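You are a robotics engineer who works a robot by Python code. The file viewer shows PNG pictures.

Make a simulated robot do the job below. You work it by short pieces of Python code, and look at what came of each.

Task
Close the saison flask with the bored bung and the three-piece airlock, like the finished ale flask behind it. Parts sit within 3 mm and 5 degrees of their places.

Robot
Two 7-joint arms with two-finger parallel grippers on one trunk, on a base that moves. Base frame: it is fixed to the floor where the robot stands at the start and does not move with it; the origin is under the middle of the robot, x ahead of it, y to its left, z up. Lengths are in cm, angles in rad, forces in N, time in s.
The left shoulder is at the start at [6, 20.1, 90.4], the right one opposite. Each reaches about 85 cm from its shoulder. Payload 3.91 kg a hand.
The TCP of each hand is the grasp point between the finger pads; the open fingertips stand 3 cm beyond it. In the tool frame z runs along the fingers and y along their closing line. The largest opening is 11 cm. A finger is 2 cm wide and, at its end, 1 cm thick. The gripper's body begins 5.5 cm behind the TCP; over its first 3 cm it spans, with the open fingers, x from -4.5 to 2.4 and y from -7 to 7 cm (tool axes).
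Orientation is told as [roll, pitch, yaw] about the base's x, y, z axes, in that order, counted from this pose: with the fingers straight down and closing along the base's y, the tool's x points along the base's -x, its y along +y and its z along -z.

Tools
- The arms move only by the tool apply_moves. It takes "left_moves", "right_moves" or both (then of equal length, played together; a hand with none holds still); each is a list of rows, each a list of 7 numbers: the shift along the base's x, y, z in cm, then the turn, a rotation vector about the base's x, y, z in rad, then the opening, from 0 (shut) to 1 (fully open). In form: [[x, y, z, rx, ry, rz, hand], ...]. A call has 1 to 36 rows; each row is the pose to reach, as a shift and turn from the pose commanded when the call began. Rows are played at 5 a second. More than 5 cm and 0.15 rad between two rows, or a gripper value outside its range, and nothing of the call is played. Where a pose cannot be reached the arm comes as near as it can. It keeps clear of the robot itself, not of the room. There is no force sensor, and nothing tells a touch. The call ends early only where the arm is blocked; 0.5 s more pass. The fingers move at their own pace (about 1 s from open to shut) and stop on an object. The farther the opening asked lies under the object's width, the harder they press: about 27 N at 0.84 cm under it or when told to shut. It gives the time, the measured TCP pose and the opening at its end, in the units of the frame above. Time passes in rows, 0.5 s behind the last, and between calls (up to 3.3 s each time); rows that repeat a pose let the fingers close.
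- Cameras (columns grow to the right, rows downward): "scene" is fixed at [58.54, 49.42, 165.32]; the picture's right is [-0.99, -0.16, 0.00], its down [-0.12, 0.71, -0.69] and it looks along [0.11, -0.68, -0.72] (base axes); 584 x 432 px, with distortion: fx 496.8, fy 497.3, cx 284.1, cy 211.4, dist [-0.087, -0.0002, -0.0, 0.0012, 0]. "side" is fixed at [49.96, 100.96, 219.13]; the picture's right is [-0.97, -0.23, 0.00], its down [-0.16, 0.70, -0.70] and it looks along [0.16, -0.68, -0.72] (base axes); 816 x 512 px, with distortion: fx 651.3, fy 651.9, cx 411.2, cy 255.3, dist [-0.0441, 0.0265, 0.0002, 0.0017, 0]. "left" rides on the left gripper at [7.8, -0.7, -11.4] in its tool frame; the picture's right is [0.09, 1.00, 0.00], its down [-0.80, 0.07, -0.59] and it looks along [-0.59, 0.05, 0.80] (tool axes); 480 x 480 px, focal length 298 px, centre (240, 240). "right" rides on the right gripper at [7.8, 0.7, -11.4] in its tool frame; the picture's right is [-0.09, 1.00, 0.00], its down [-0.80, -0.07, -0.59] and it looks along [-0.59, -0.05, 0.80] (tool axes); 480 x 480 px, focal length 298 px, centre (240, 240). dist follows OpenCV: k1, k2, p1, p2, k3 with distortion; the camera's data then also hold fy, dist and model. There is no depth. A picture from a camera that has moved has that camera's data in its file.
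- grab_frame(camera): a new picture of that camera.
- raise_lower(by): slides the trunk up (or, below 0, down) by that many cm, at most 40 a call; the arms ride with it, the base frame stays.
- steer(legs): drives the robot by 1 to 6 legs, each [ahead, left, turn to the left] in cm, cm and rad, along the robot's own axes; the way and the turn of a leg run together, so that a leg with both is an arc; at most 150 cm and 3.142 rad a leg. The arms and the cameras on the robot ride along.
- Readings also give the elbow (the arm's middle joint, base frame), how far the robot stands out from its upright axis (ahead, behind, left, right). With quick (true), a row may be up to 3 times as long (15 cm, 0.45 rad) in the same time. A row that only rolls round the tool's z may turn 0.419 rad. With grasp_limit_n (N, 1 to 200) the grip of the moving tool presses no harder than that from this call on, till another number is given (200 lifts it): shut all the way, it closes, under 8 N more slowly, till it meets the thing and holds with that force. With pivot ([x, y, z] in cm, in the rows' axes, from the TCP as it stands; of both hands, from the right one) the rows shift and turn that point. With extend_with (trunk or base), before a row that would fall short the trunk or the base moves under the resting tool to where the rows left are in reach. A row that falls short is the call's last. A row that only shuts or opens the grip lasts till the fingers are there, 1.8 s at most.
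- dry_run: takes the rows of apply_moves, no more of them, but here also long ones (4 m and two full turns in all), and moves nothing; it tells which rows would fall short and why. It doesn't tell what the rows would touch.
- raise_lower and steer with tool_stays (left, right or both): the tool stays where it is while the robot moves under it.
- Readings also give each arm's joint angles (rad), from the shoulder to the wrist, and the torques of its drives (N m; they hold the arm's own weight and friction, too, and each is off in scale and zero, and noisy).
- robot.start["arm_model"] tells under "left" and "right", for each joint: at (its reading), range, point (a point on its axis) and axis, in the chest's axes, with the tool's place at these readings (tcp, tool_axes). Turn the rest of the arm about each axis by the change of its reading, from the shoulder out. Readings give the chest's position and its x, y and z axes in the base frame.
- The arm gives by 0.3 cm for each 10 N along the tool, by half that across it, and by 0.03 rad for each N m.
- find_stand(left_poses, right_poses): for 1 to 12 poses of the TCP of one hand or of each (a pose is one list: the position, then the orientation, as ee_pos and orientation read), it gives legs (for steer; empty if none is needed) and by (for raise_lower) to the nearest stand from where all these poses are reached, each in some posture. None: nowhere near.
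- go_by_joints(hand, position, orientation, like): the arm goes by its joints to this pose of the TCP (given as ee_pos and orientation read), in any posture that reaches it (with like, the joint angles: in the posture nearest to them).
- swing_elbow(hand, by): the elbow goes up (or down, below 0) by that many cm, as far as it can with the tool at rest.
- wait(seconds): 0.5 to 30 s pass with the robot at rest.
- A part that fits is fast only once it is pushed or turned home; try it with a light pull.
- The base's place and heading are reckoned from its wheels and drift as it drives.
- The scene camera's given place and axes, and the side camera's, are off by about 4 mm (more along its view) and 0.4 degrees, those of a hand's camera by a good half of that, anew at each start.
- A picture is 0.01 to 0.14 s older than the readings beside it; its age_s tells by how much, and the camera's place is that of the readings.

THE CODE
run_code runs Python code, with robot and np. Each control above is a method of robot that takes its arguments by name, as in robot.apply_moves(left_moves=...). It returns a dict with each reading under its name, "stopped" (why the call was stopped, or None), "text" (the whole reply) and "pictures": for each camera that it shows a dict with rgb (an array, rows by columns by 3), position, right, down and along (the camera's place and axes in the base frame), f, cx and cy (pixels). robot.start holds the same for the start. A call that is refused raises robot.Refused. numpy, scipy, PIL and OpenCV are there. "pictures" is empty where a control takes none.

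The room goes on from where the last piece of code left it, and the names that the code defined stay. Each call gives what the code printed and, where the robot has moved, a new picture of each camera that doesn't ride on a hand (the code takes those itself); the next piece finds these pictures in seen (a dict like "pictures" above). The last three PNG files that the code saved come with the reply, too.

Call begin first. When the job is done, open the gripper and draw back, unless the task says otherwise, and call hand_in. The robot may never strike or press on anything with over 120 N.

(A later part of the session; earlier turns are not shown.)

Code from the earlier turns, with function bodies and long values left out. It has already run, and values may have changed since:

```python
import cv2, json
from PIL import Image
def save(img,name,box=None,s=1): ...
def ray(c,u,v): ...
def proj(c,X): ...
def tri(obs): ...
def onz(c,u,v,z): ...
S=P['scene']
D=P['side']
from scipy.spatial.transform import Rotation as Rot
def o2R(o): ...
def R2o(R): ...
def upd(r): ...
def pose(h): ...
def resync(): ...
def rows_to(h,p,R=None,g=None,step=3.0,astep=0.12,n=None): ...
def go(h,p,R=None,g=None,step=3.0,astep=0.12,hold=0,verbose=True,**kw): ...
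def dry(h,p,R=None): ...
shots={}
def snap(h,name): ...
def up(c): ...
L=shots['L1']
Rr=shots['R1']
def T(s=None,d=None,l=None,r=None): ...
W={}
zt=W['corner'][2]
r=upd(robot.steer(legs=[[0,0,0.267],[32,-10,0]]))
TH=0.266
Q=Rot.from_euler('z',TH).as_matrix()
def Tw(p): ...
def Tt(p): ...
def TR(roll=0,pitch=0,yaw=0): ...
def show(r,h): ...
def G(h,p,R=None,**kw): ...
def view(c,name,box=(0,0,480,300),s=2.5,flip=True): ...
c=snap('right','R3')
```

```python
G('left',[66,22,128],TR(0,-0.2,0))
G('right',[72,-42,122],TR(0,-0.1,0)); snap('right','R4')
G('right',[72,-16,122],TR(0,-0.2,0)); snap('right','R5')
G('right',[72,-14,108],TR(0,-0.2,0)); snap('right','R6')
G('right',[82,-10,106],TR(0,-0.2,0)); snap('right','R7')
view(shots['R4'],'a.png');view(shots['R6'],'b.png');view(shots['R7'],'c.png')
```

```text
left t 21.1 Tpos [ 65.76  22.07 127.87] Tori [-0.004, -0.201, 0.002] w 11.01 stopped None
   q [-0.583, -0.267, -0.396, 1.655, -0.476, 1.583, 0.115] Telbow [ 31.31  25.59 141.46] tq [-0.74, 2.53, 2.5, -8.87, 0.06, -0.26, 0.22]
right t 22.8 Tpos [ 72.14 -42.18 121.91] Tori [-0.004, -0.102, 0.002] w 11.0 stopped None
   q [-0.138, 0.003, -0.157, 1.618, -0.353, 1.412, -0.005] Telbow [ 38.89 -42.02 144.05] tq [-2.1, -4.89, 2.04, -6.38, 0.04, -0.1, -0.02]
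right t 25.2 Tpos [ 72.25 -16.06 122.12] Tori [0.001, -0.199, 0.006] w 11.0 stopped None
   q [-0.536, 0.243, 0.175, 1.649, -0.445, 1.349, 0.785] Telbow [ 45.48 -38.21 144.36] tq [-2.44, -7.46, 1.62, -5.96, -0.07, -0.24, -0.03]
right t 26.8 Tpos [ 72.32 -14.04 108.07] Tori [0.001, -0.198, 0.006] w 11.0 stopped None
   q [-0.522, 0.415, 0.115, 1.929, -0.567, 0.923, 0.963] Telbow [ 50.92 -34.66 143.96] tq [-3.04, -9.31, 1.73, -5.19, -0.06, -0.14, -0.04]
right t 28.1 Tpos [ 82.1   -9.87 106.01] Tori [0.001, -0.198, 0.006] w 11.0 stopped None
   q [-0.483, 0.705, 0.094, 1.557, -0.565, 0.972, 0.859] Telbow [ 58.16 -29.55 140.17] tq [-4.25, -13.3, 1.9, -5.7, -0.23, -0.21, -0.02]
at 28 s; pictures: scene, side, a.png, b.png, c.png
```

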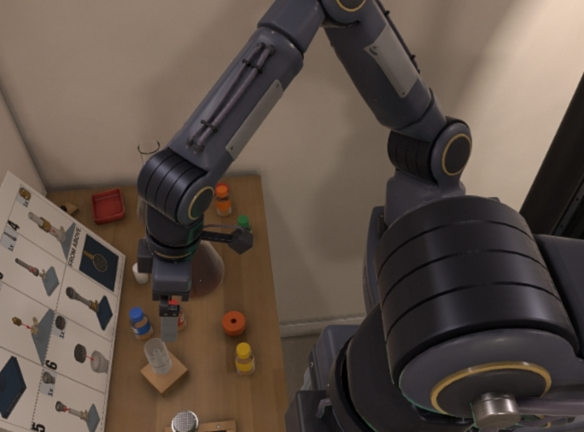

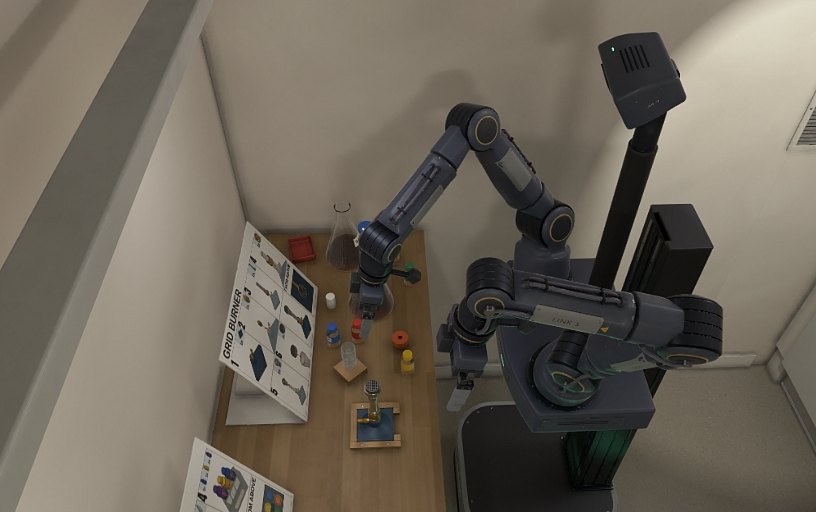

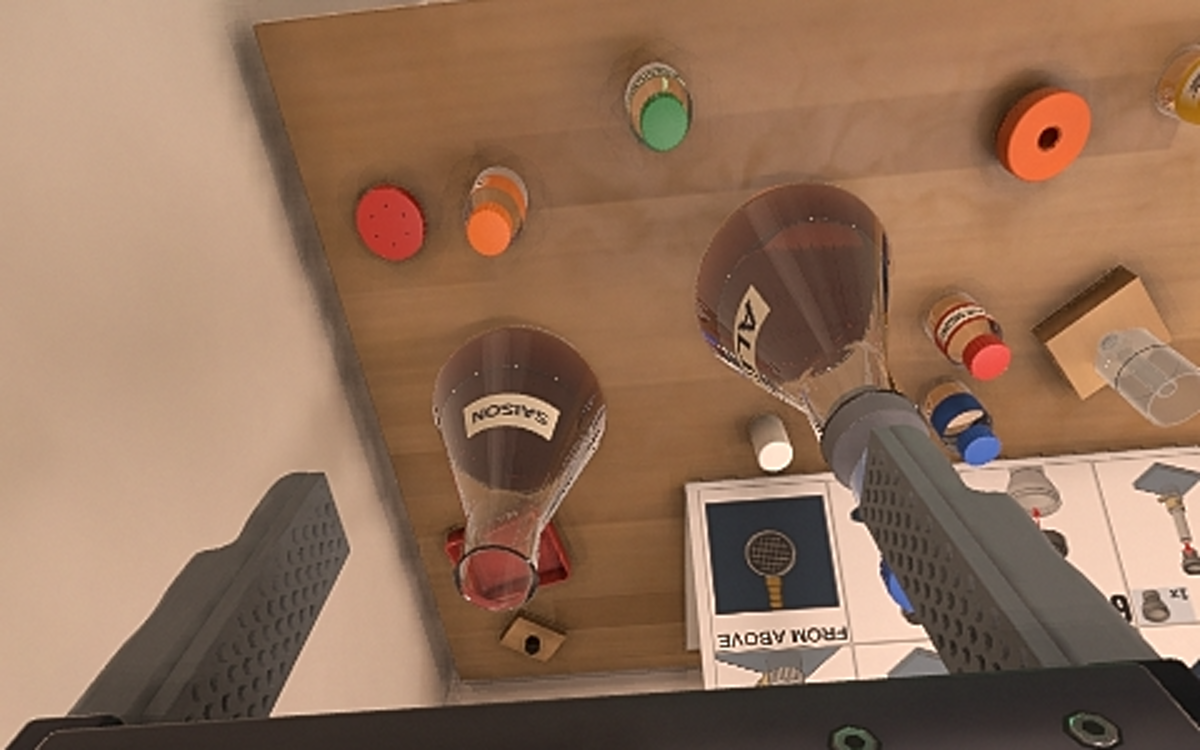

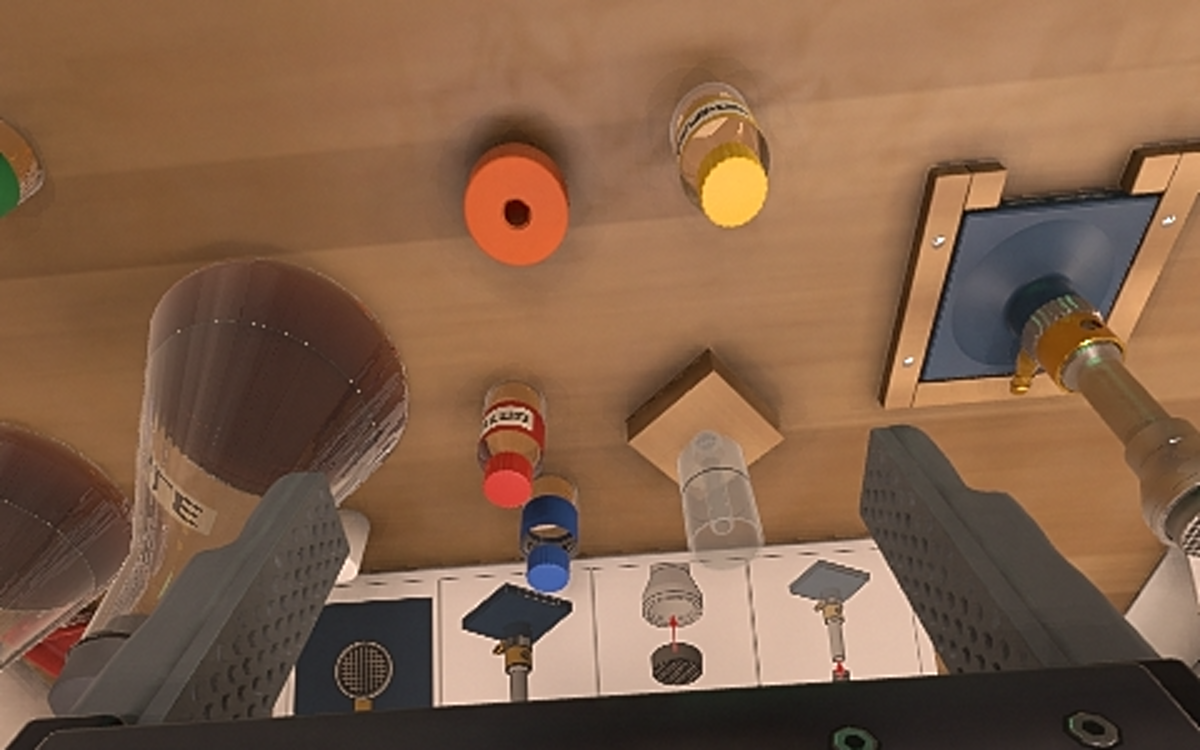

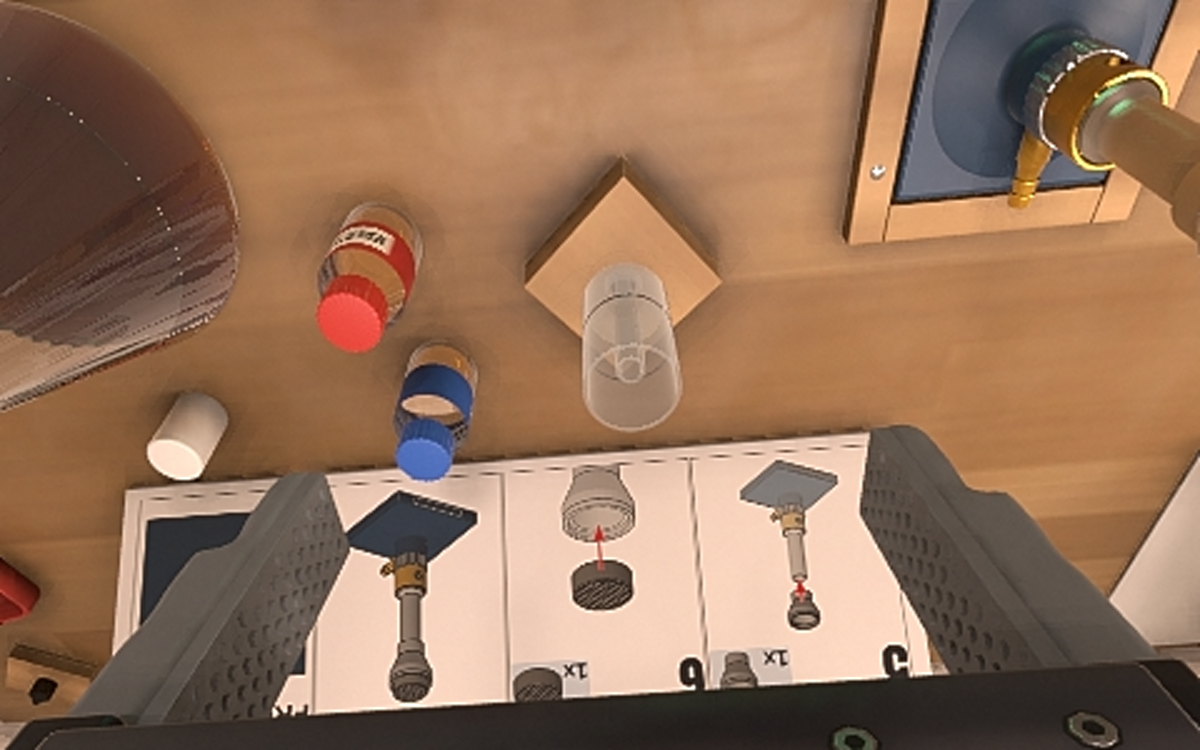

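```python
G('right',[80,-12,122],TR(0,-0.1,0.6)); snap('right','R8')
G('right',[80,-12,122],TR(0,-0.1,-0.7)); snap('right','R9')
G('right',[72,-10,112],TR(0,-0.5,-0.3))
dry('right',Tw([74,-11,98]),TR(0,-0.8,0))
dry('right',Tw([72,-17,110]),TR(0,-1.1,-0.7))
view(shots['R8'],'a.png');view(shots['R9'],'b.png')
```

```text
right t 29.8 Tpos [ 80.2  -11.98 122.07] Tori [0.001, -0.098, 0.608] w 11.0 stopped None
   q [-0.407, 0.55, 0.3, 1.253, -0.435, 1.492, 0.113] Telbow [ 54.78 -33.75 141.81] tq [-4.44, -11.99, 2.45, -6.12, -0.12, -0.02, 0.02]
right t 32.7 Tpos [ 80.26 -11.99 121.98] Tori [-0.006, -0.101, -0.692] w 11.0 stopped None
   q [-0.62, 0.586, 0.016, 1.201, -0.389, 1.552, 1.36] Telbow [ 54.01 -29.65 142.46] tq [-4.26, -12.2, 1.53, -6.02, -0.13, -0.07, -0.05]
right t 34.2 Tpos [ 72.1  -10.12 112.12] Tori [0.001, -0.501, -0.298] w 11.0 stopped None
   q [-0.857, 0.442, 0.005, 1.908, -0.833, 1.019, 1.607] Telbow [ 48.24 -30.87 144.86] tq [-2.5, -8.88, 1.46, -5.82, -0.4, 0.09, -0.03]
every row is in reach
every row is in reach
at 34 s; pictures: scene, side, a.png, b.png
```

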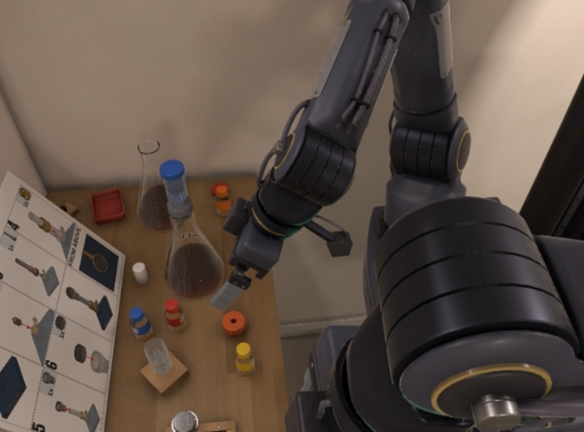

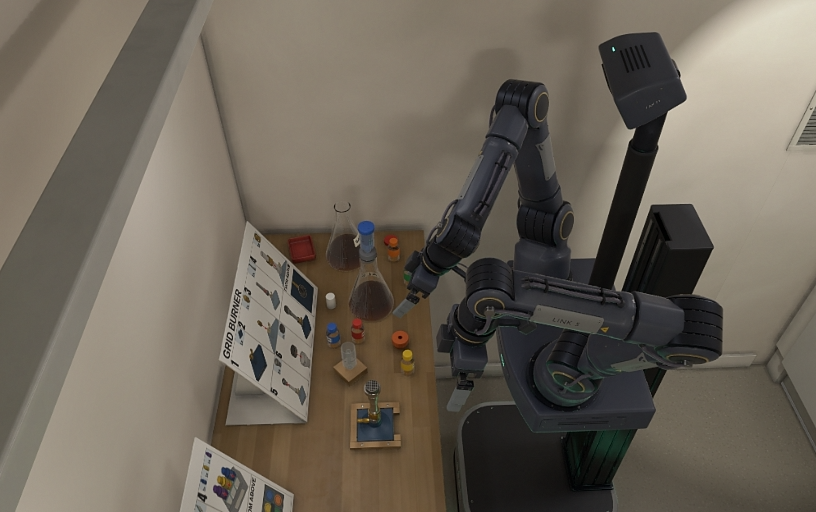

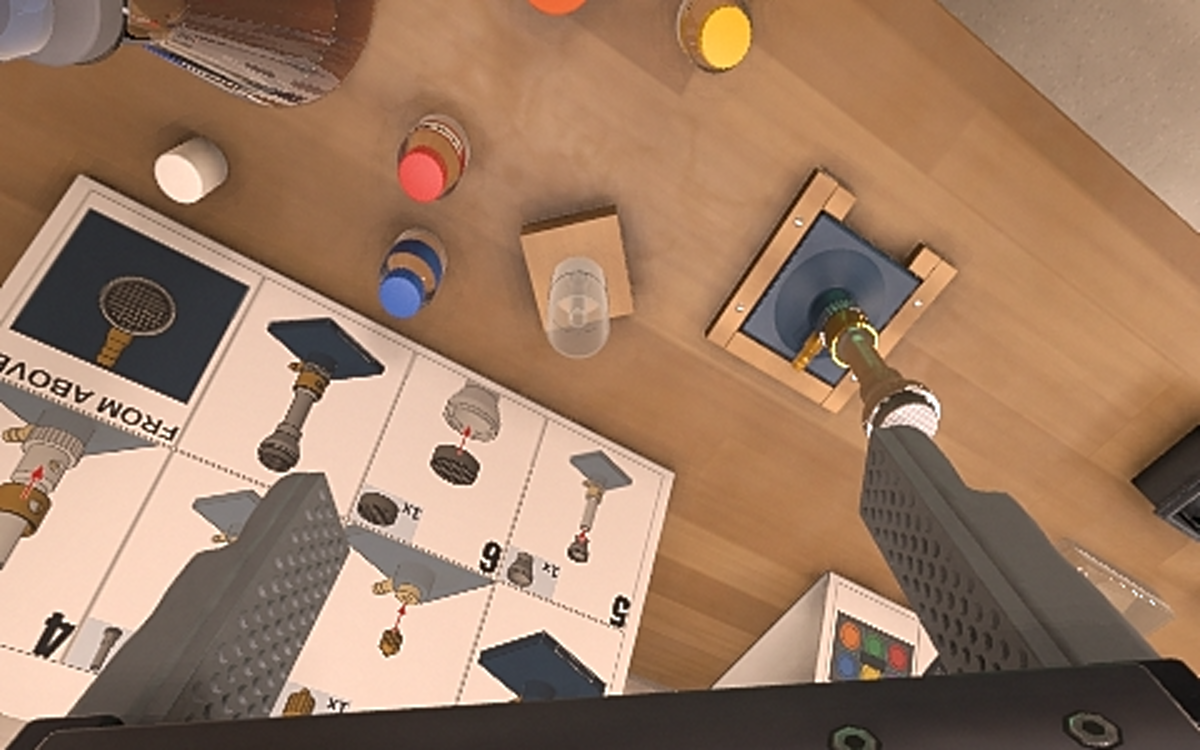

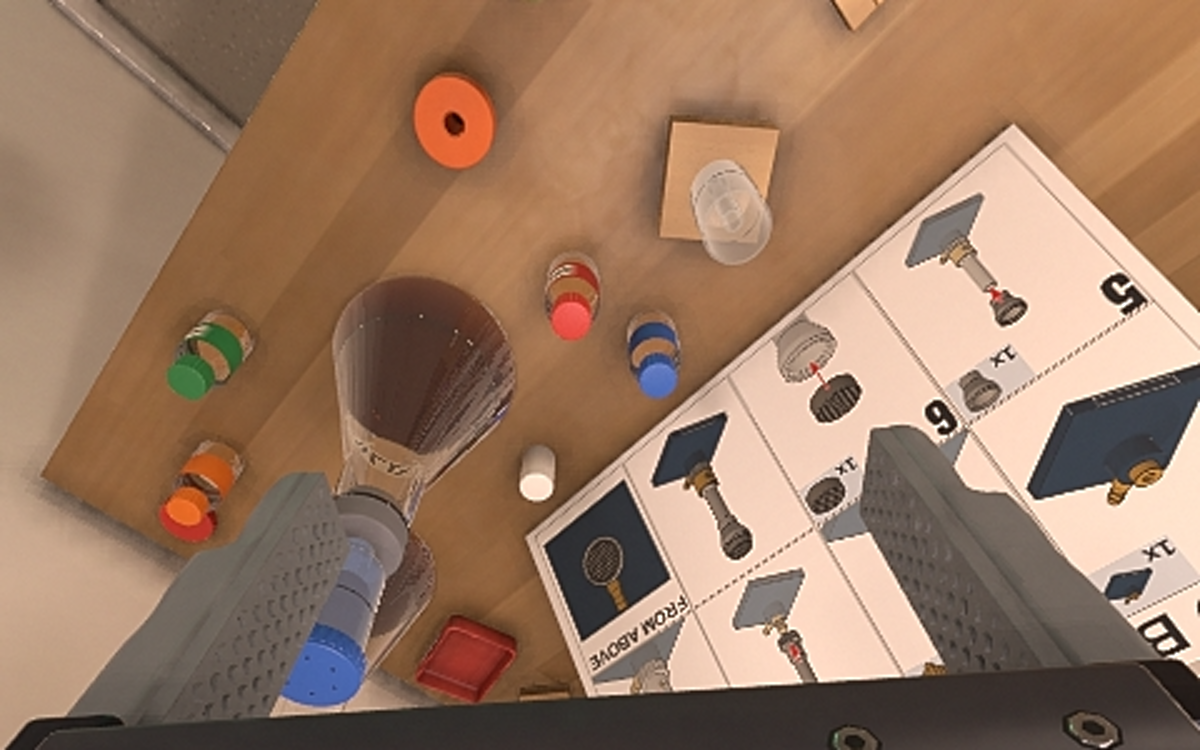

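```python
G('right',[74,-11,98],TR(0,-0.75,0)); snap('right','R10')
G('right',[72,-16,112],TR(0,-0.8,-0.1))
G('right',[72,-27,117],TR(0,-1.1,-0.25)); snap('right','R11')
view(shots['R10'],'a.png');view(shots['R11'],'b.png')
```

```text
right t 35.7 Tpos [ 74.07 -11.14  97.86] Tori [-0.005, -0.748, -0.001] w 11.0 stopped None
   q [-0.873, 0.761, -0.18, 2.227, -1.922, 0.635, 2.499] Telbow [ 54.01 -22.2  141.61] tq [-3.64, -10.89, 0.68, -2.93, -0.19, 0.62, -0.03]
right t 37.2 Tpos [ 72.28 -16.11 112.06] Tori [-0.003, -0.803, -0.096] w 11.0 stopped None
   q [-0.965, 0.253, -0.171, 2.253, -1.335, 0.801, 1.827] Telbow [ 43.5  -35.19 145.15] tq [-2.66, -4.19, 0.97, -5.51, -0.68, 0.29, 0.07]
right t 39.2 Tpos [ 72.12 -26.93 117.28] Tori [-0.012, -1.097, -0.236] w 11.0 stopped None
   q [-0.911, -0.031, -0.244, 2.44, -1.7, 0.972, 1.984] Telbow [ 38.21 -42.97 143.95] tq [-1.23, -0.3, 1.13, -5.7, -0.73, 0.36, -0.05]
at 39 s; pictures: scene, side, a.png, b.png
```

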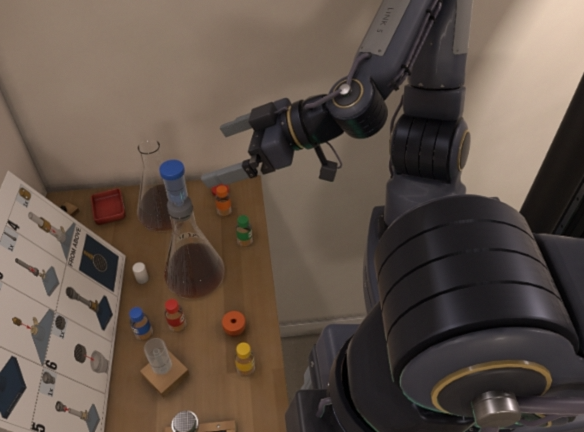

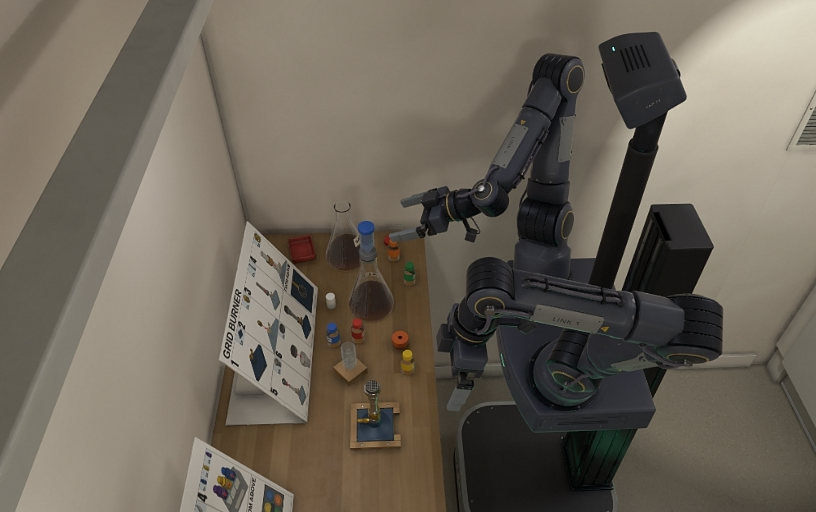

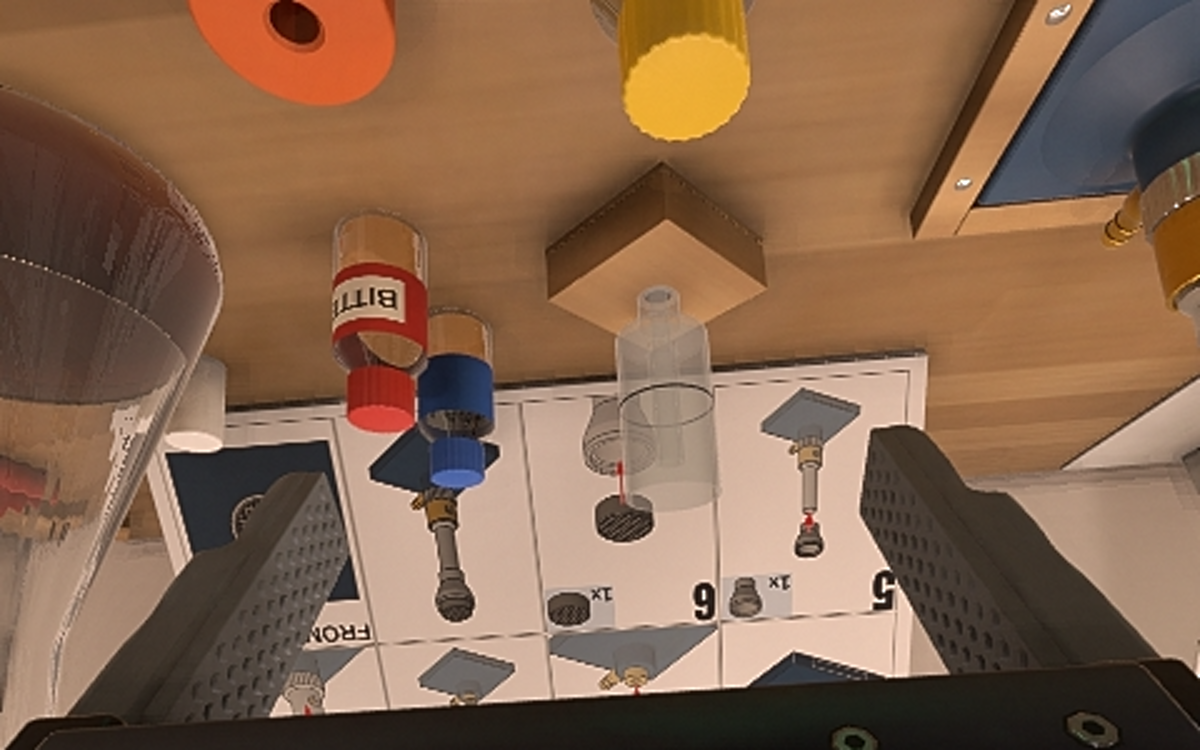

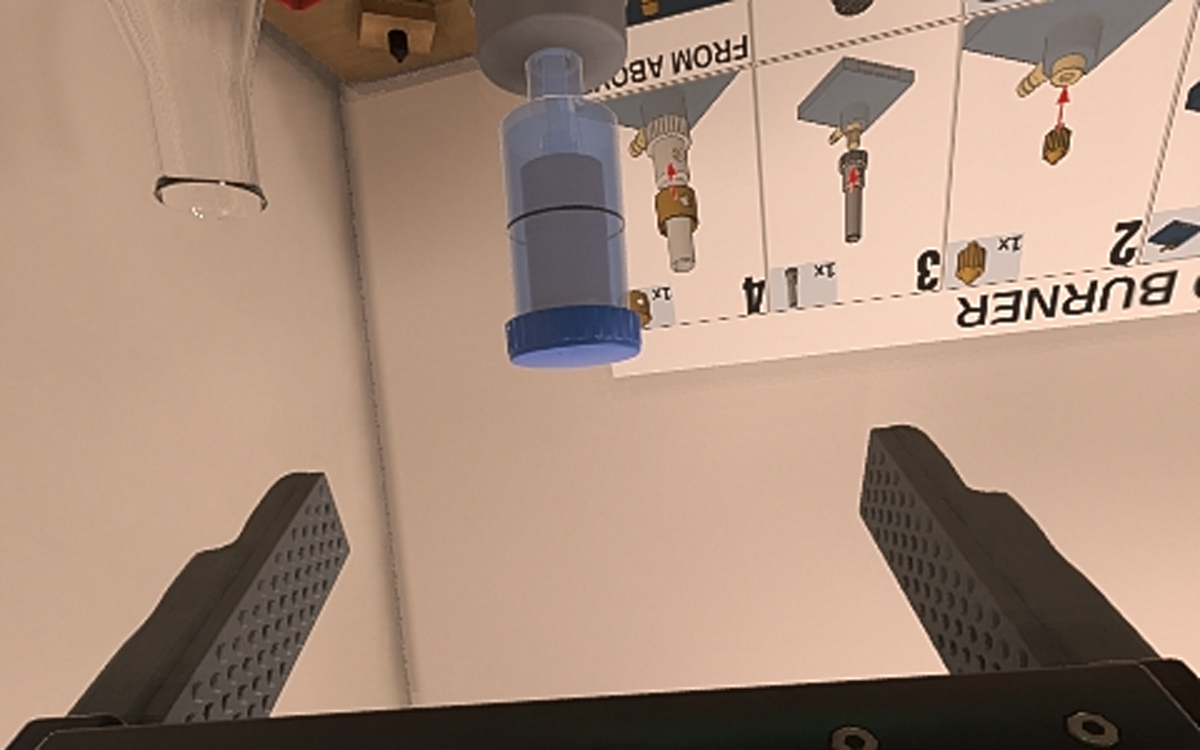

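```python
G('right',[71,-29,110],TR(0,-1.0,-0.25)); snap('right','R12')
G('right',[68,-22,108],TR(0,-0.6,0))
G('right',[68,-19,96],TR(0,-0.45,0)); snap('right','R13')
view(shots['R12'],'a.png',(40,0,300,240),5);view(shots['R13'],'b.png')
```

```text
right t 40.4 Tpos [ 71.17 -28.91 110.01] Tori [-0.011, -1.004, -0.243] w 11.0 stopped None
   q [-0.803, 0.098, -0.319, 2.562, -1.936, 0.857, 2.267] Telbow [ 40.92 -39.54 145.07] tq [-2.31, -2.33, 1.0, -4.61, -0.5, 0.55, -0.02]
right t 41.6 Tpos [ 68.25 -22.07 108.05] Tori [-0.004, -0.604, 0.003] w 11.0 stopped None
   q [-0.836, 0.082, -0.239, 2.41, -1.169, 0.627, 1.464] Telbow [ 40.51 -40.27 144.73] tq [-2.43, -2.6, 1.37, -4.72, -0.4, 0.01, 0.04]
right t 43.1 Tpos [ 68.24 -19.01  96.1 ] Tori [-0.002, -0.451, 0.005] w 11.0 stopped None
   q [-0.813, 0.583, -0.344, 2.409, -1.754, 0.332, 2.182] Telbow [ 51.59 -27.59 143.7 ] tq [-3.03, -7.74, 0.27, -2.16, -0.06, 0.23, -0.03]
at 43 s; pictures: scene, side, a.png, b.png
```

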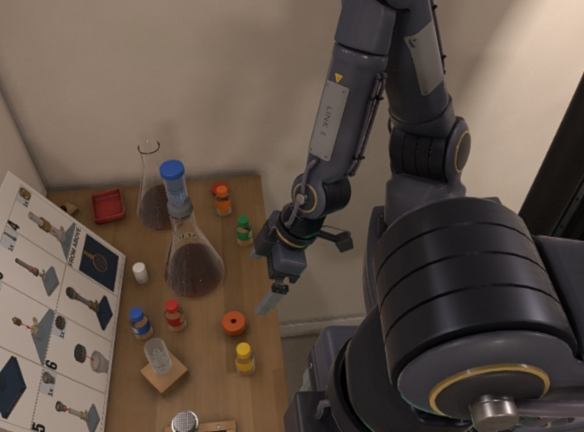

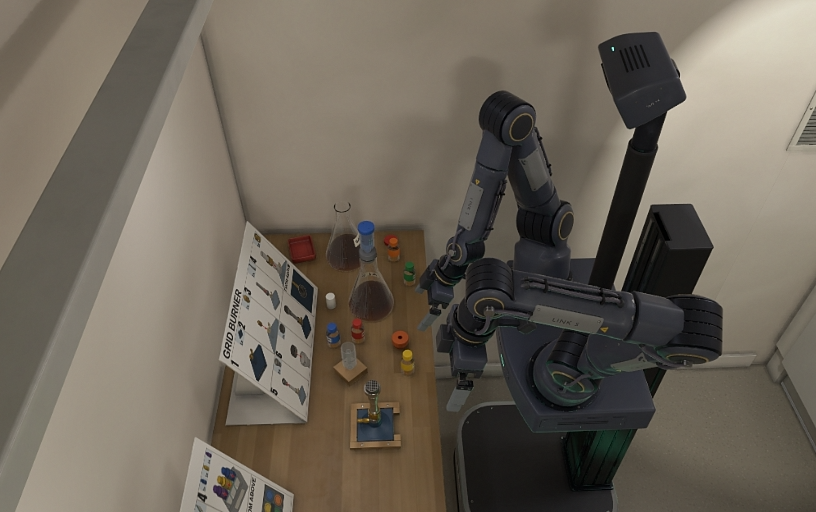

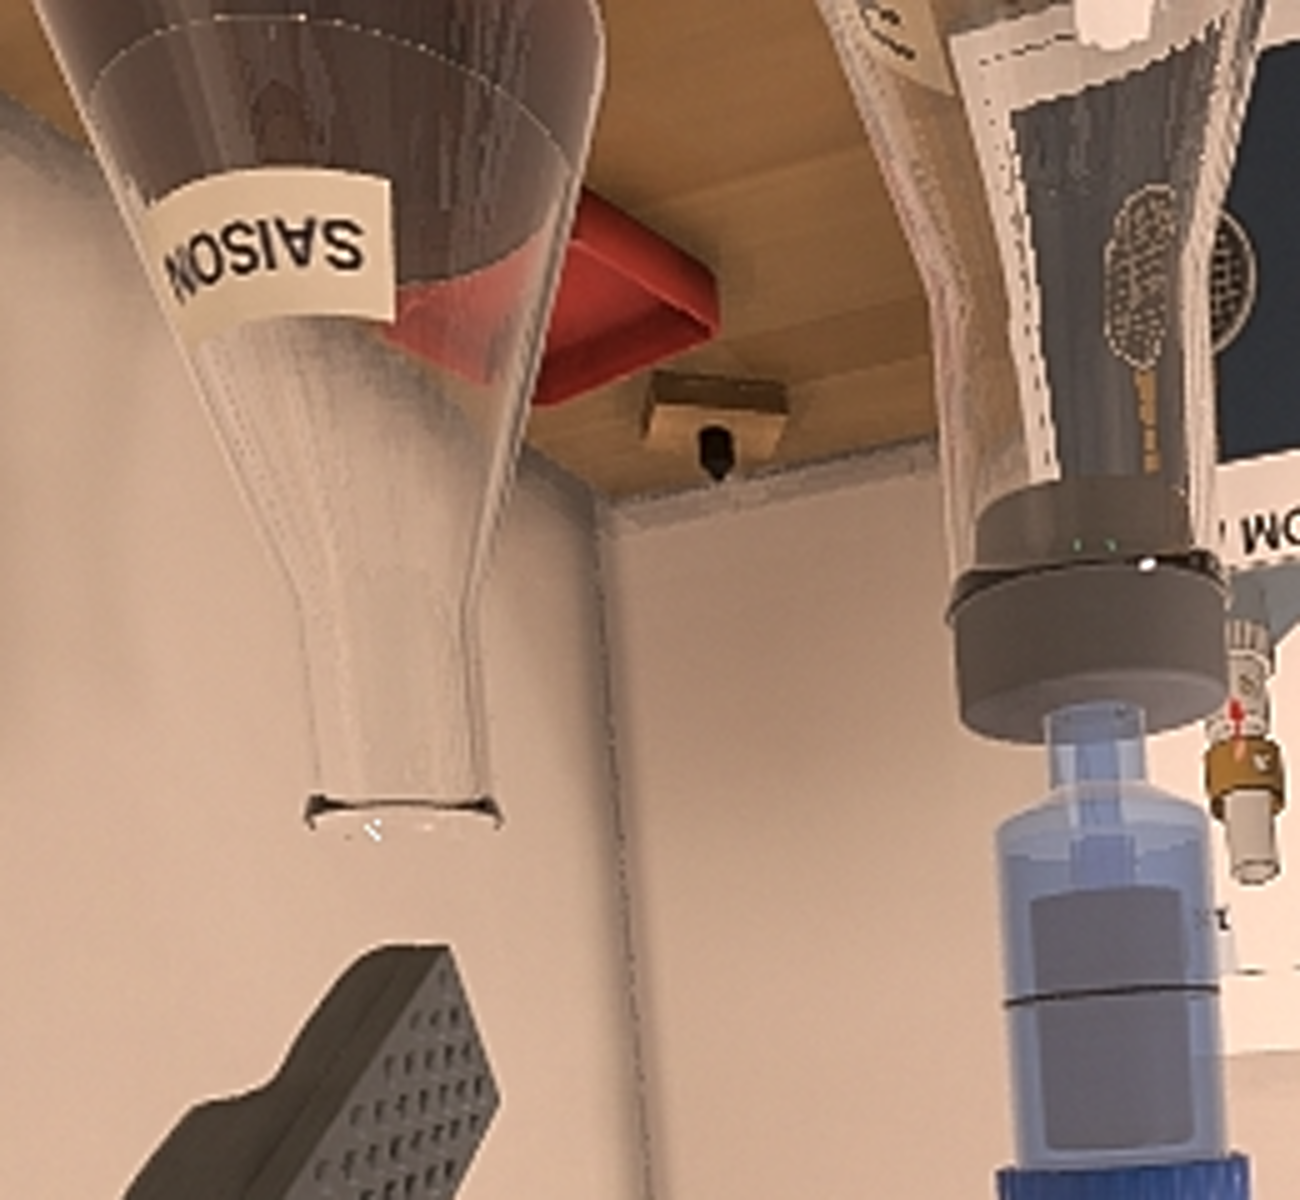

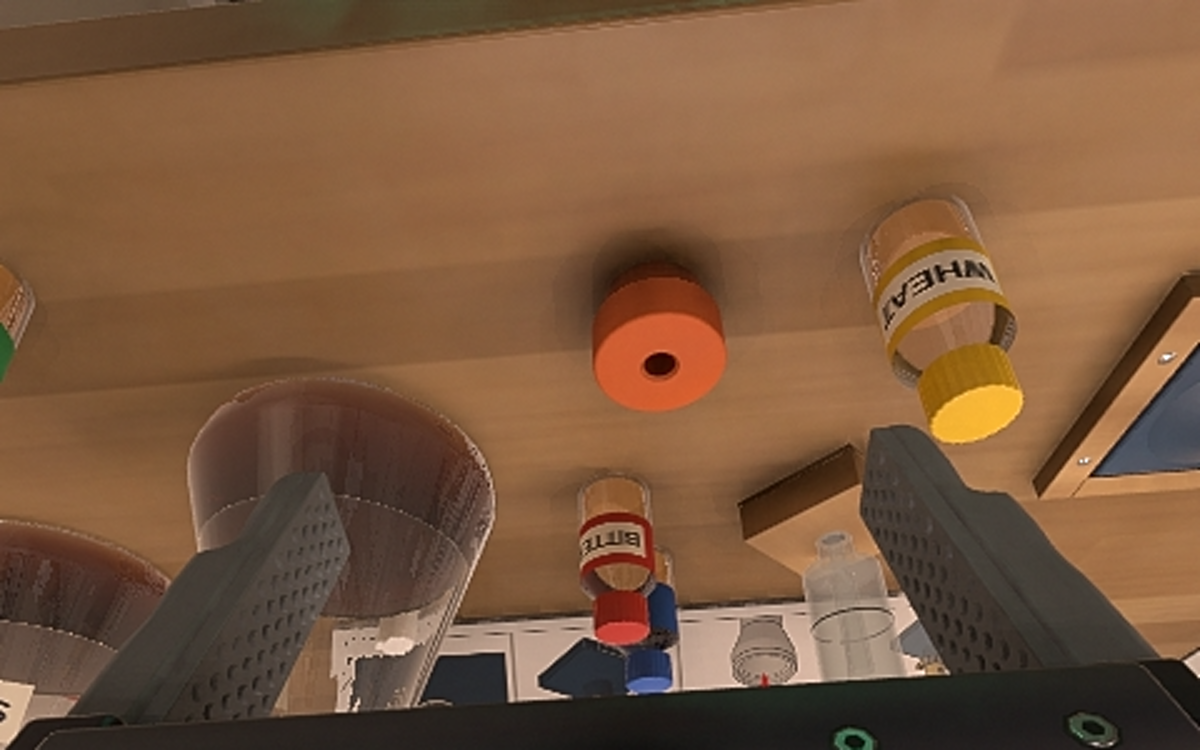

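```python
from scipy.optimize import least_squares
from scipy.sparse import lil_matrix
import time
names=['R%d'%i for i in range(2,14)]
# nominal hand-eye from the given data
for n in names[:3]:
    c=shots[n]; Rc=np.array([c['right'],c['down'],c['along']]).T
    print(c['R'].T@(c['position']-c['tcp']), np.round(c['R'].T@Rc,4).tolist())
gm=np.full((480,480),255,np.uint8)
cv2.fillPoly(gm,[np.array([[0,480],[0,280],[22,278],[72,214],[110,184],[135,184],[145,220],[118,280],[372,262],[338,205],[342,166],[370,165],[410,192],[465,256],[480,256],[480,480]])],0)
sift=cv2.SIFT_create(contrastThreshold=0.02)
def feats(c,mask=gm):
    g=cv2.cvtColor(c['rgb'],cv2.COLOR_RGB2GRAY)
    g=cv2.resize(g,None,fx=2,fy=2,interpolation=cv2.INTER_CUBIC)
    k,d=sift.detectAndCompute(g,cv2.resize(mask,None,fx=2,fy=2,interpolation=cv2.INTER_NEAREST))
    p=np.array([x.pt for x in k]); p=(p-0.25+0.5)/2-0.5
    return p,d
F={n:feats(shots[n]) for n in names}
print({n:len(F[n][0]) for n in names})
def rays(c,p):
    q=np.c_[(p[:,0]-c['cx'])/c['f'],(p[:,1]-c['cy'])/c['f'],np.ones(len(p))]@np.array([c['right'],c['down'],c['along']])
    return q/np.linalg.norm(q,axis=1)[:,None]
bf=cv2.BFMatcher()
par={}
def find(a):
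    while par.setdefault(a,a)!=a: a=par[a]
    return a
for i,a in enumerate(names):
    for b in names[i+1:]:
        m=bf.knnMatch(F[a][1],F[b][1],k=2)
        m=[x for x,y in m if x.distance<0.75*y.distance]
        if not m: continue
        ia=np.array([x.queryIdx for x in m]);ib=np.array([x.trainIdx for x in m])
        ra=rays(shots[a],F[a][0][ia]);rb=rays(shots[b],F[b][0][ib])
        t=shots[b]['position']-shots[a]['position']
        nn=np.cross(t,ra);nn/=np.linalg.norm(nn,axis=1)[:,None]
        e=np.abs((nn*rb).sum(1))
        for x,y,ee in zip(ia,ib,e):
            if ee<0.02: par[find((a,x))]=find((b,y))
tr={}
for k in list(par): tr.setdefault(find(k),[]).append(k)
tracks=[]
for t in tr.values():
    if len(t)<3 or len({a for a,_ in t})<len(t): continue
    X,e=tri([(shots[a],*F[a][0][i]) for a,i in t])
    if max(e)<0.7 and 80<X[2]<115: tracks.append((X,[(a,F[a][0][i]) for a,i in t]))
print(len(tracks),{n:sum(any(a==n for a,_ in t) for _,t in tracks) for n in names})
```

```text
[  7.72   0.65 -11.4 ] [[-0.0852, -0.8009, -0.5928], [0.9964, -0.0686, -0.0504], [-0.0004, -0.5949, 0.8039]]
[  7.7    0.59 -11.4 ] [[-0.0874, -0.8009, -0.5925], [0.9962, -0.0706, -0.0516], [-0.0005, -0.5947, 0.8039]]
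[  7.56   0.76 -11.41] [[-0.0868, -0.8008, -0.5925], [0.9962, -0.0701, -0.0512], [-0.0005, -0.5947, 0.8039]]
{'R2': 2775, 'R3': 2309, 'R4': 1838, 'R5': 3017, 'R6': 2027, 'R7': 2034, 'R8': 3043, 'R9': 2833, 'R10': 2442, 'R11': 1613, 'R12': 2584, 'R13': 1513}
405 {'R2': 230, 'R3': 177, 'R4': 97, 'R5': 208, 'R6': 69, 'R7': 101, 'R8': 172, 'R9': 140, 'R10': 110, 'R11': 76, 'R12': 118, 'R13': 19}
at 43 s; pictures: none, as the robot has not moved
```

```python
tn={'right':np.array([7.8,0.7,-11.4]),'left':np.array([7.8,-0.7,-11.4])}
def camR(c): return np.array([c['right'],c['down'],c['along']]).T
Rn={'right':Rot.from_matrix([shots[n]['R'].T@camR(shots[n]) for n in names]).mean().as_matrix(),'left':Rot.from_matrix(shots['L1']['R'].T@camR(shots['L1'])).as_matrix()}
print(np.array([shots[n]['R'].T@(shots[n]['position']-shots[n]['tcp']) for n in names]).mean(0),np.array([shots[n]['R'].T@(shots[n]['position']-shots[n]['tcp']) for n in names]).std(0))
def tcp0(c): return 0.5*(c['tcp']+c['position']-c['R']@tn[c['hand']])
def runBA(names,tracks):
    ni={n:i for i,n in enumerate(names)}
    oc=np.array([ni[a] for X,t in tracks for a,p in t]);op=np.array([j for j,(X,t) in enumerate(tracks) for _ in t]);uv=np.array([p for X,t in tracks for a,p in t])
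    N=len(names);M=len(tracks)
    hands=[0 if shots[n]['hand']=='right' else 1 for n in names]
    T0=np.array([tcp0(shots[n]) for n in names]);Rt=np.array([shots[n]['R'] for n in names])
    def cams(x):
        he=x[:12].reshape(2,6);e=x[12:12+6*N].reshape(N,6)
        Rtool=Rot.from_rotvec(e[:,3:]).as_matrix()@Rt; Tt_=T0+e[:,:3]
        th=np.array([tn['right']+he[0,:3],tn['left']+he[1,:3]])[hands]
        Rh=(Rot.from_rotvec(he[:,3:]).as_matrix()@np.array([Rn['right'],Rn['left']]))[hands]
        return Tt_+np.einsum('nij,nj->ni',Rtool,th),Rtool@Rh
    def rep(x):
        C,Rc=cams(x);X=x[12+6*N:].reshape(M,3)
        q=np.einsum('nji,nj->ni',Rc[oc],X[op]-C[oc])
        return 298*q[:,:2]/q[:,2:]+239.5-uv
    def f(x):
        r=rep(x)/0.35
        s=np.sqrt((r**2).sum(1))+1e-9; w=np.sqrt(2*2.0**2*np.log1p(s**2/(2*2.0**2)))/s
        return np.r_[(r*w[:,None]).ravel(),x[:12]/np.tile([.2,.2,.2,.004,.004,.004],2),x[12:12+6*N]/np.tile([.08,.08,.08,.003,.003,.003],N)]
    x0=np.r_[np.zeros(12+6*N),np.array([X for X,t in tracks]).ravel()]
    J=lil_matrix((2*len(oc)+12+6*N,len(x0)),dtype=int)
    for k in range(len(oc)):
        J[2*k:2*k+2,6*hands[oc[k]]:6*hands[oc[k]]+6]=1;J[2*k:2*k+2,12+6*oc[k]:18+6*oc[k]]=1;J[2*k:2*k+2,12+6*N+3*op[k]:15+6*N+3*op[k]]=1
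    for k in range(12+6*N): J[2*len(oc)+k,k]=1
    from scipy.optimize._numdiff import approx_derivative,group_columns
    from scipy.sparse.linalg import spsolve
    from scipy.sparse import diags
    J=J.tocsr();gr=group_columns(J);x=x0;lam=1e-4;r=f(x)
    for it in range(40):
        Jm=approx_derivative(f,x,method='2-point',abs_step=1e-6,sparsity=(J,gr));H=(Jm.T@Jm).tocsc();g=Jm.T@r
        while lam<1e3:
            xn=x-spsolve(H+lam*diags(H.diagonal()),g);rn=f(xn)
            if rn@rn<r@r: break
            lam*=10
        done=r@r-rn@rn<1e-2
        x,r=xn,rn;lam=max(lam/10,1e-9)
        if done:break
    e=np.linalg.norm(rep(x),axis=1)
    print('it',it,'median px',np.median(e),'90%',np.percentile(e,90))
    print('HE',np.round(x[:12].reshape(2,6),4).tolist())
    C,Rc=cams(x);out={}
    for n,i in ni.items():
        c=dict(shots[n]);c.update(position=C[i],right=Rc[i][:,0],down=Rc[i][:,1],along=Rc[i][:,2],cx=239.5,cy=239.5);out[n]=c
        print(n,x[12+6*i:15+6*i],np.round(x[15+6*i:18+6*i],4).tolist())
    return x[:12].reshape(2,6),out,x[12+6*N:].reshape(M,3),e,op
t0=time.time();HE,cam,XM,err,op=runBA(names,tracks);print(time.time()-t0)
```

```text
[  7.7    0.69 -11.36] [0.08 0.05 0.06]
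it 21 median px 0.1766960709004501 90% 0.5619713427334
HE [[-0.2244, 0.001, 0.2431, -0.0024, 0.0013, -0.0033], [0.0, 0.0, 0.0, 0.0, 0.0, 0.0]]
R2 [-0.05 -0.02  0.06] [-0.0004, 0.0004, 0.0035]
R3 [ 0.04  0.01 -0.03] [0.0001, 0.0004, 0.0018]
R4 [0.02 0.03 0.02] [0.0019, -0.0014, 0.0025]
R5 [-0.06  0.   -0.01] [-0.0007, 0.0003, -0.0012]
R6 [-0.06  0.01 -0.01] [0.001, 0.0002, -0.0]
R7 [ 0.07 -0.06 -0.01] [-0.0005, 0.0022, -0.0015]
R8 [-0.01 -0.01 -0.06] [0.0019, 0.0025, -0.0016]
R9 [-0.01 -0.05  0.04] [-0.0003, 0.0007, -0.0016]
R10 [ 0.    0.07 -0.06] [0.0008, -0.0026, -0.0001]
R11 [ 0.01 -0.   -0.01] [-0.0004, -0.0016, -0.0]
R12 [-0.02 -0.05  0.06] [-0.0005, -0.0007, -0.0011]
R13 [ 0.06  0.05 -0.  ] [-0.0028, 0.0027, -0.0]
3.8680527210235596
at 43 s; pictures: none, as the robot has not moved
```

```python
from scipy.ndimage import map_coordinates, gaussian_filter
def pj(c,Xt):
    X=(Q@np.atleast_2d(np.array(Xt,float)).T).T
    if 'dist' in c: return proj(c,X)
    q=(X-c['position'])@camR(c)
    return c['f']*q[:,:2]/q[:,2:]+np.array([c['cx'],c['cy']])
def circ(p,n=72,ax=None):
    a=np.linspace(0,2*np.pi,n,endpoint=False)
    pts=np.c_[p[3]*np.cos(a),p[3]*np.sin(a),np.zeros(n)]
    if len(p)>4: pts=pts@Rot.from_rotvec([p[4],p[5],0]).as_matrix().T
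    return pts+np.array(p[:3])
def crop(c,cen,half=30,s=6,circles=(),pts=(),lines=(),flip=False,gain=1.0,label=None):
    u,v=np.round(pj(c,cen)[0]).astype(int) if len(cen)==3 else cen
    hx,hy=(half,half) if np.isscalar(half) else half
    M=np.array([[s,0,-(u-hx-0.5)*s-0.5],[0,s,-(v-hy-0.5)*s-0.5]],float)
    im=cv2.warpAffine(c['rgb'],M,(2*hx*s,2*hy*s),flags=cv2.INTER_CUBIC)
    if gain!=1:
        m=im.mean((0,1)); im=np.clip((im-m)*gain+m,0,255).astype(np.uint8)
    tf=lambda p:p@M[:,:2].T+M[:,2]
    for cc in circles:
        for p in tf(pj(c,circ(cc,36))): cv2.circle(im,tuple(np.round(p*16).astype(int).tolist()),16,(0,255,0),-1,cv2.LINE_AA,4)
    for X in pts:
        p=tf(pj(c,X))[0]; cv2.drawMarker(im,tuple(np.round(p).astype(int).tolist()),(0,255,255),cv2.MARKER_CROSS,9,1)
    for A,B in lines:
        p=tf(pj(c,[A,B])); cv2.line(im,tuple(np.round(p[0]).astype(int).tolist()),tuple(np.round(p[1]).astype(int).tolist()),(0,255,255),1,cv2.LINE_AA)
    if flip: im=np.ascontiguousarray(im[::-1,::-1])
    if label: cv2.putText(im,label,(4,16),0,0.55,(255,255,0),1)
    return im
def sheet(ims,name,cols=3):
    ims=list(ims)
    while len(ims)%cols: ims.append(np.zeros_like(ims[0]))
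    Image.fromarray(np.vstack([np.hstack(ims[i:i+cols]) for i in range(0,len(ims),cols)])).save(name)
def fitcirc(cs,p,rng=(3,2,1.5),fix=(),mode='edge',usemask=True,sig=0.6,verbose=True):
    p=np.array(p,float);free=[i for i in range(len(p)) if i not in fix]
    ims=[gaussian_filter(c['rgb'].astype(float),(sig,sig,0)) for c in cs]
    for R_ in rng:
        data=[]
        for c,im in zip(cs,ims):
            u=pj(c,circ(p));t=np.roll(u,-1,0)-np.roll(u,1,0);nn=np.c_[t[:,1],-t[:,0]];nn/=np.linalg.norm(nn,axis=1)[:,None]
            s=np.arange(-R_,R_+.01,0.1);S_=u[:,None]+s[None,:,None]*nn[:,None]
            pr=np.stack([map_coordinates(im[...,k],[S_[...,1],S_[...,0]],order=3,mode='nearest') for k in range(3)],-1)
            if mode=='edge': g=np.linalg.norm(np.gradient(pr,axis=1),axis=2)*10
            elif mode=='dark': g=pr.mean(2).max(1)[:,None]-pr.mean(2)
            else: g=pr.mean(2)-pr.mean(2).min(1)[:,None]
            j=g.argmax(1);w=g.max(1);ok=(j>0)&(j<len(s)-1)&(u>2).all(1)&(u<np.array(c['rgb'].shape[1::-1])-3).all(1)
            if usemask: ok&=gm[np.clip(u[:,1],0,479).astype(int),np.clip(u[:,0],0,479).astype(int)]>0
            data.append((u+s[j][:,None]*nn,nn,np.where(ok,np.minimum(w/20,1),0)))
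        def f(x):
            q=p.copy();q[free]=x
            return np.concatenate([((pj(c,circ(q))-e)*nn).sum(1)*w for c,(e,nn,w) in zip(cs,data)])
        r=least_squares(f,p[free],loss='cauchy',f_scale=0.4);p[free]=r.x
    if verbose: print('fit',np.round(p,3).tolist(),'mad',round(float(np.median(np.abs(r.fun[r.fun!=0]))),2))
    return p
def tri2(obs,s=2.5):
    X,e=tri([(cam[n],(u+.5)/s-.5,(v+.5)/s-.5) for n,u,v in obs]);print(Tt(X),e);return Tt(X)
b0=tri2([('R4',1048,138),('R6',517,213),('R9',455,124),('R13',660,365),('R10',296,22)])
m0=tri2([('R2',101,432),('R3',397,330),('R4',496,577),('R11',210,198)])
w0=tri2([('R2',518,310),('R3',753,186),('R4',775,457),('R7',175,457),('R8',183,174),('R9',537,485)])
y0=tri2([('R2',922,221),('R7',632,387),('R8',578,326),('R9',738,230)])
a0=tri2([('R2',425,381),('R3',952,279),('R11',574,353)])
k0=tri2([('R4',388,225),('R2',12,28),('R9',188,517)])
t0=tri2([('R10',663,162),('R7',622,154),('R6',709,348)])
t1=tri2([('R10',666,219),('R7',623,177),('R6',712,371)])
bung=fitcirc([cam[n] for n in ('R4','R5','R6','R9','R13','R10')],[*b0,2.1])
flo=fitcirc([cam[n] for n in ('R2','R3','R4','R7','R8','R9')],[*w0,1.1])
alecap=fitcirc([cam[n] for n in ('R2','R3','R11')],[*a0,1.9])
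sheet([crop(cam[n],bung[:3],34,5,[bung],label=n) for n in ('R4','R6','R13')]+[crop(cam[n],flo[:3],17,10,[flo],label=n) for n in ('R3','R7','R8')]+[crop(cam[n],alecap[:3],34,5,[alecap],label=n) for n in ('R2','R3','R11')],'a.png')
sheet([crop(cam[n],m0,30,7,label=n,pts=[m0]) for n in ('R2','R3','R4','R11','R12','R5')],'b.png')
sheet([crop(cam[n],y0,30,7,label=n,pts=[y0],gain=2) for n in ('R2','R7','R8','R9','R6','R10')],'c.png')
```

```text
[ 74.45 -16.99  84.95] [0.03, 0.02, 0.01, 0.1, 0.08]
[ 89.01 -48.75 102.  ] [0.03, 0.03, 0.03, 0.03]
[ 92.85 -30.69  85.83] [0.07, 0.05, 0.19, 0.05, 0.27, 0.05]
[87.03 -8.79 92.3 ] [0.05, 0.04, 0.07, 0.14]
[ 82.03 -30.15 111.73] [0.06, 0.06, 0.04]
[ 76.5  -55.09  82.38] [0.07, 0.36, 0.31]
[82.72 -8.5  82.19] [0.02, 0.04, 0.05]
[82.9  -8.56 84.15] [0.02, 0.03, 0.04]
fit [74.369, -17.021, 85.143, 2.093] mad 0.15
fit [92.875, -30.719, 85.972, 1.217] mad 0.1
fit [82.026, -30.165, 111.816, 1.986] mad 0.21
at 43 s; pictures: a.png, b.png, c.png
```

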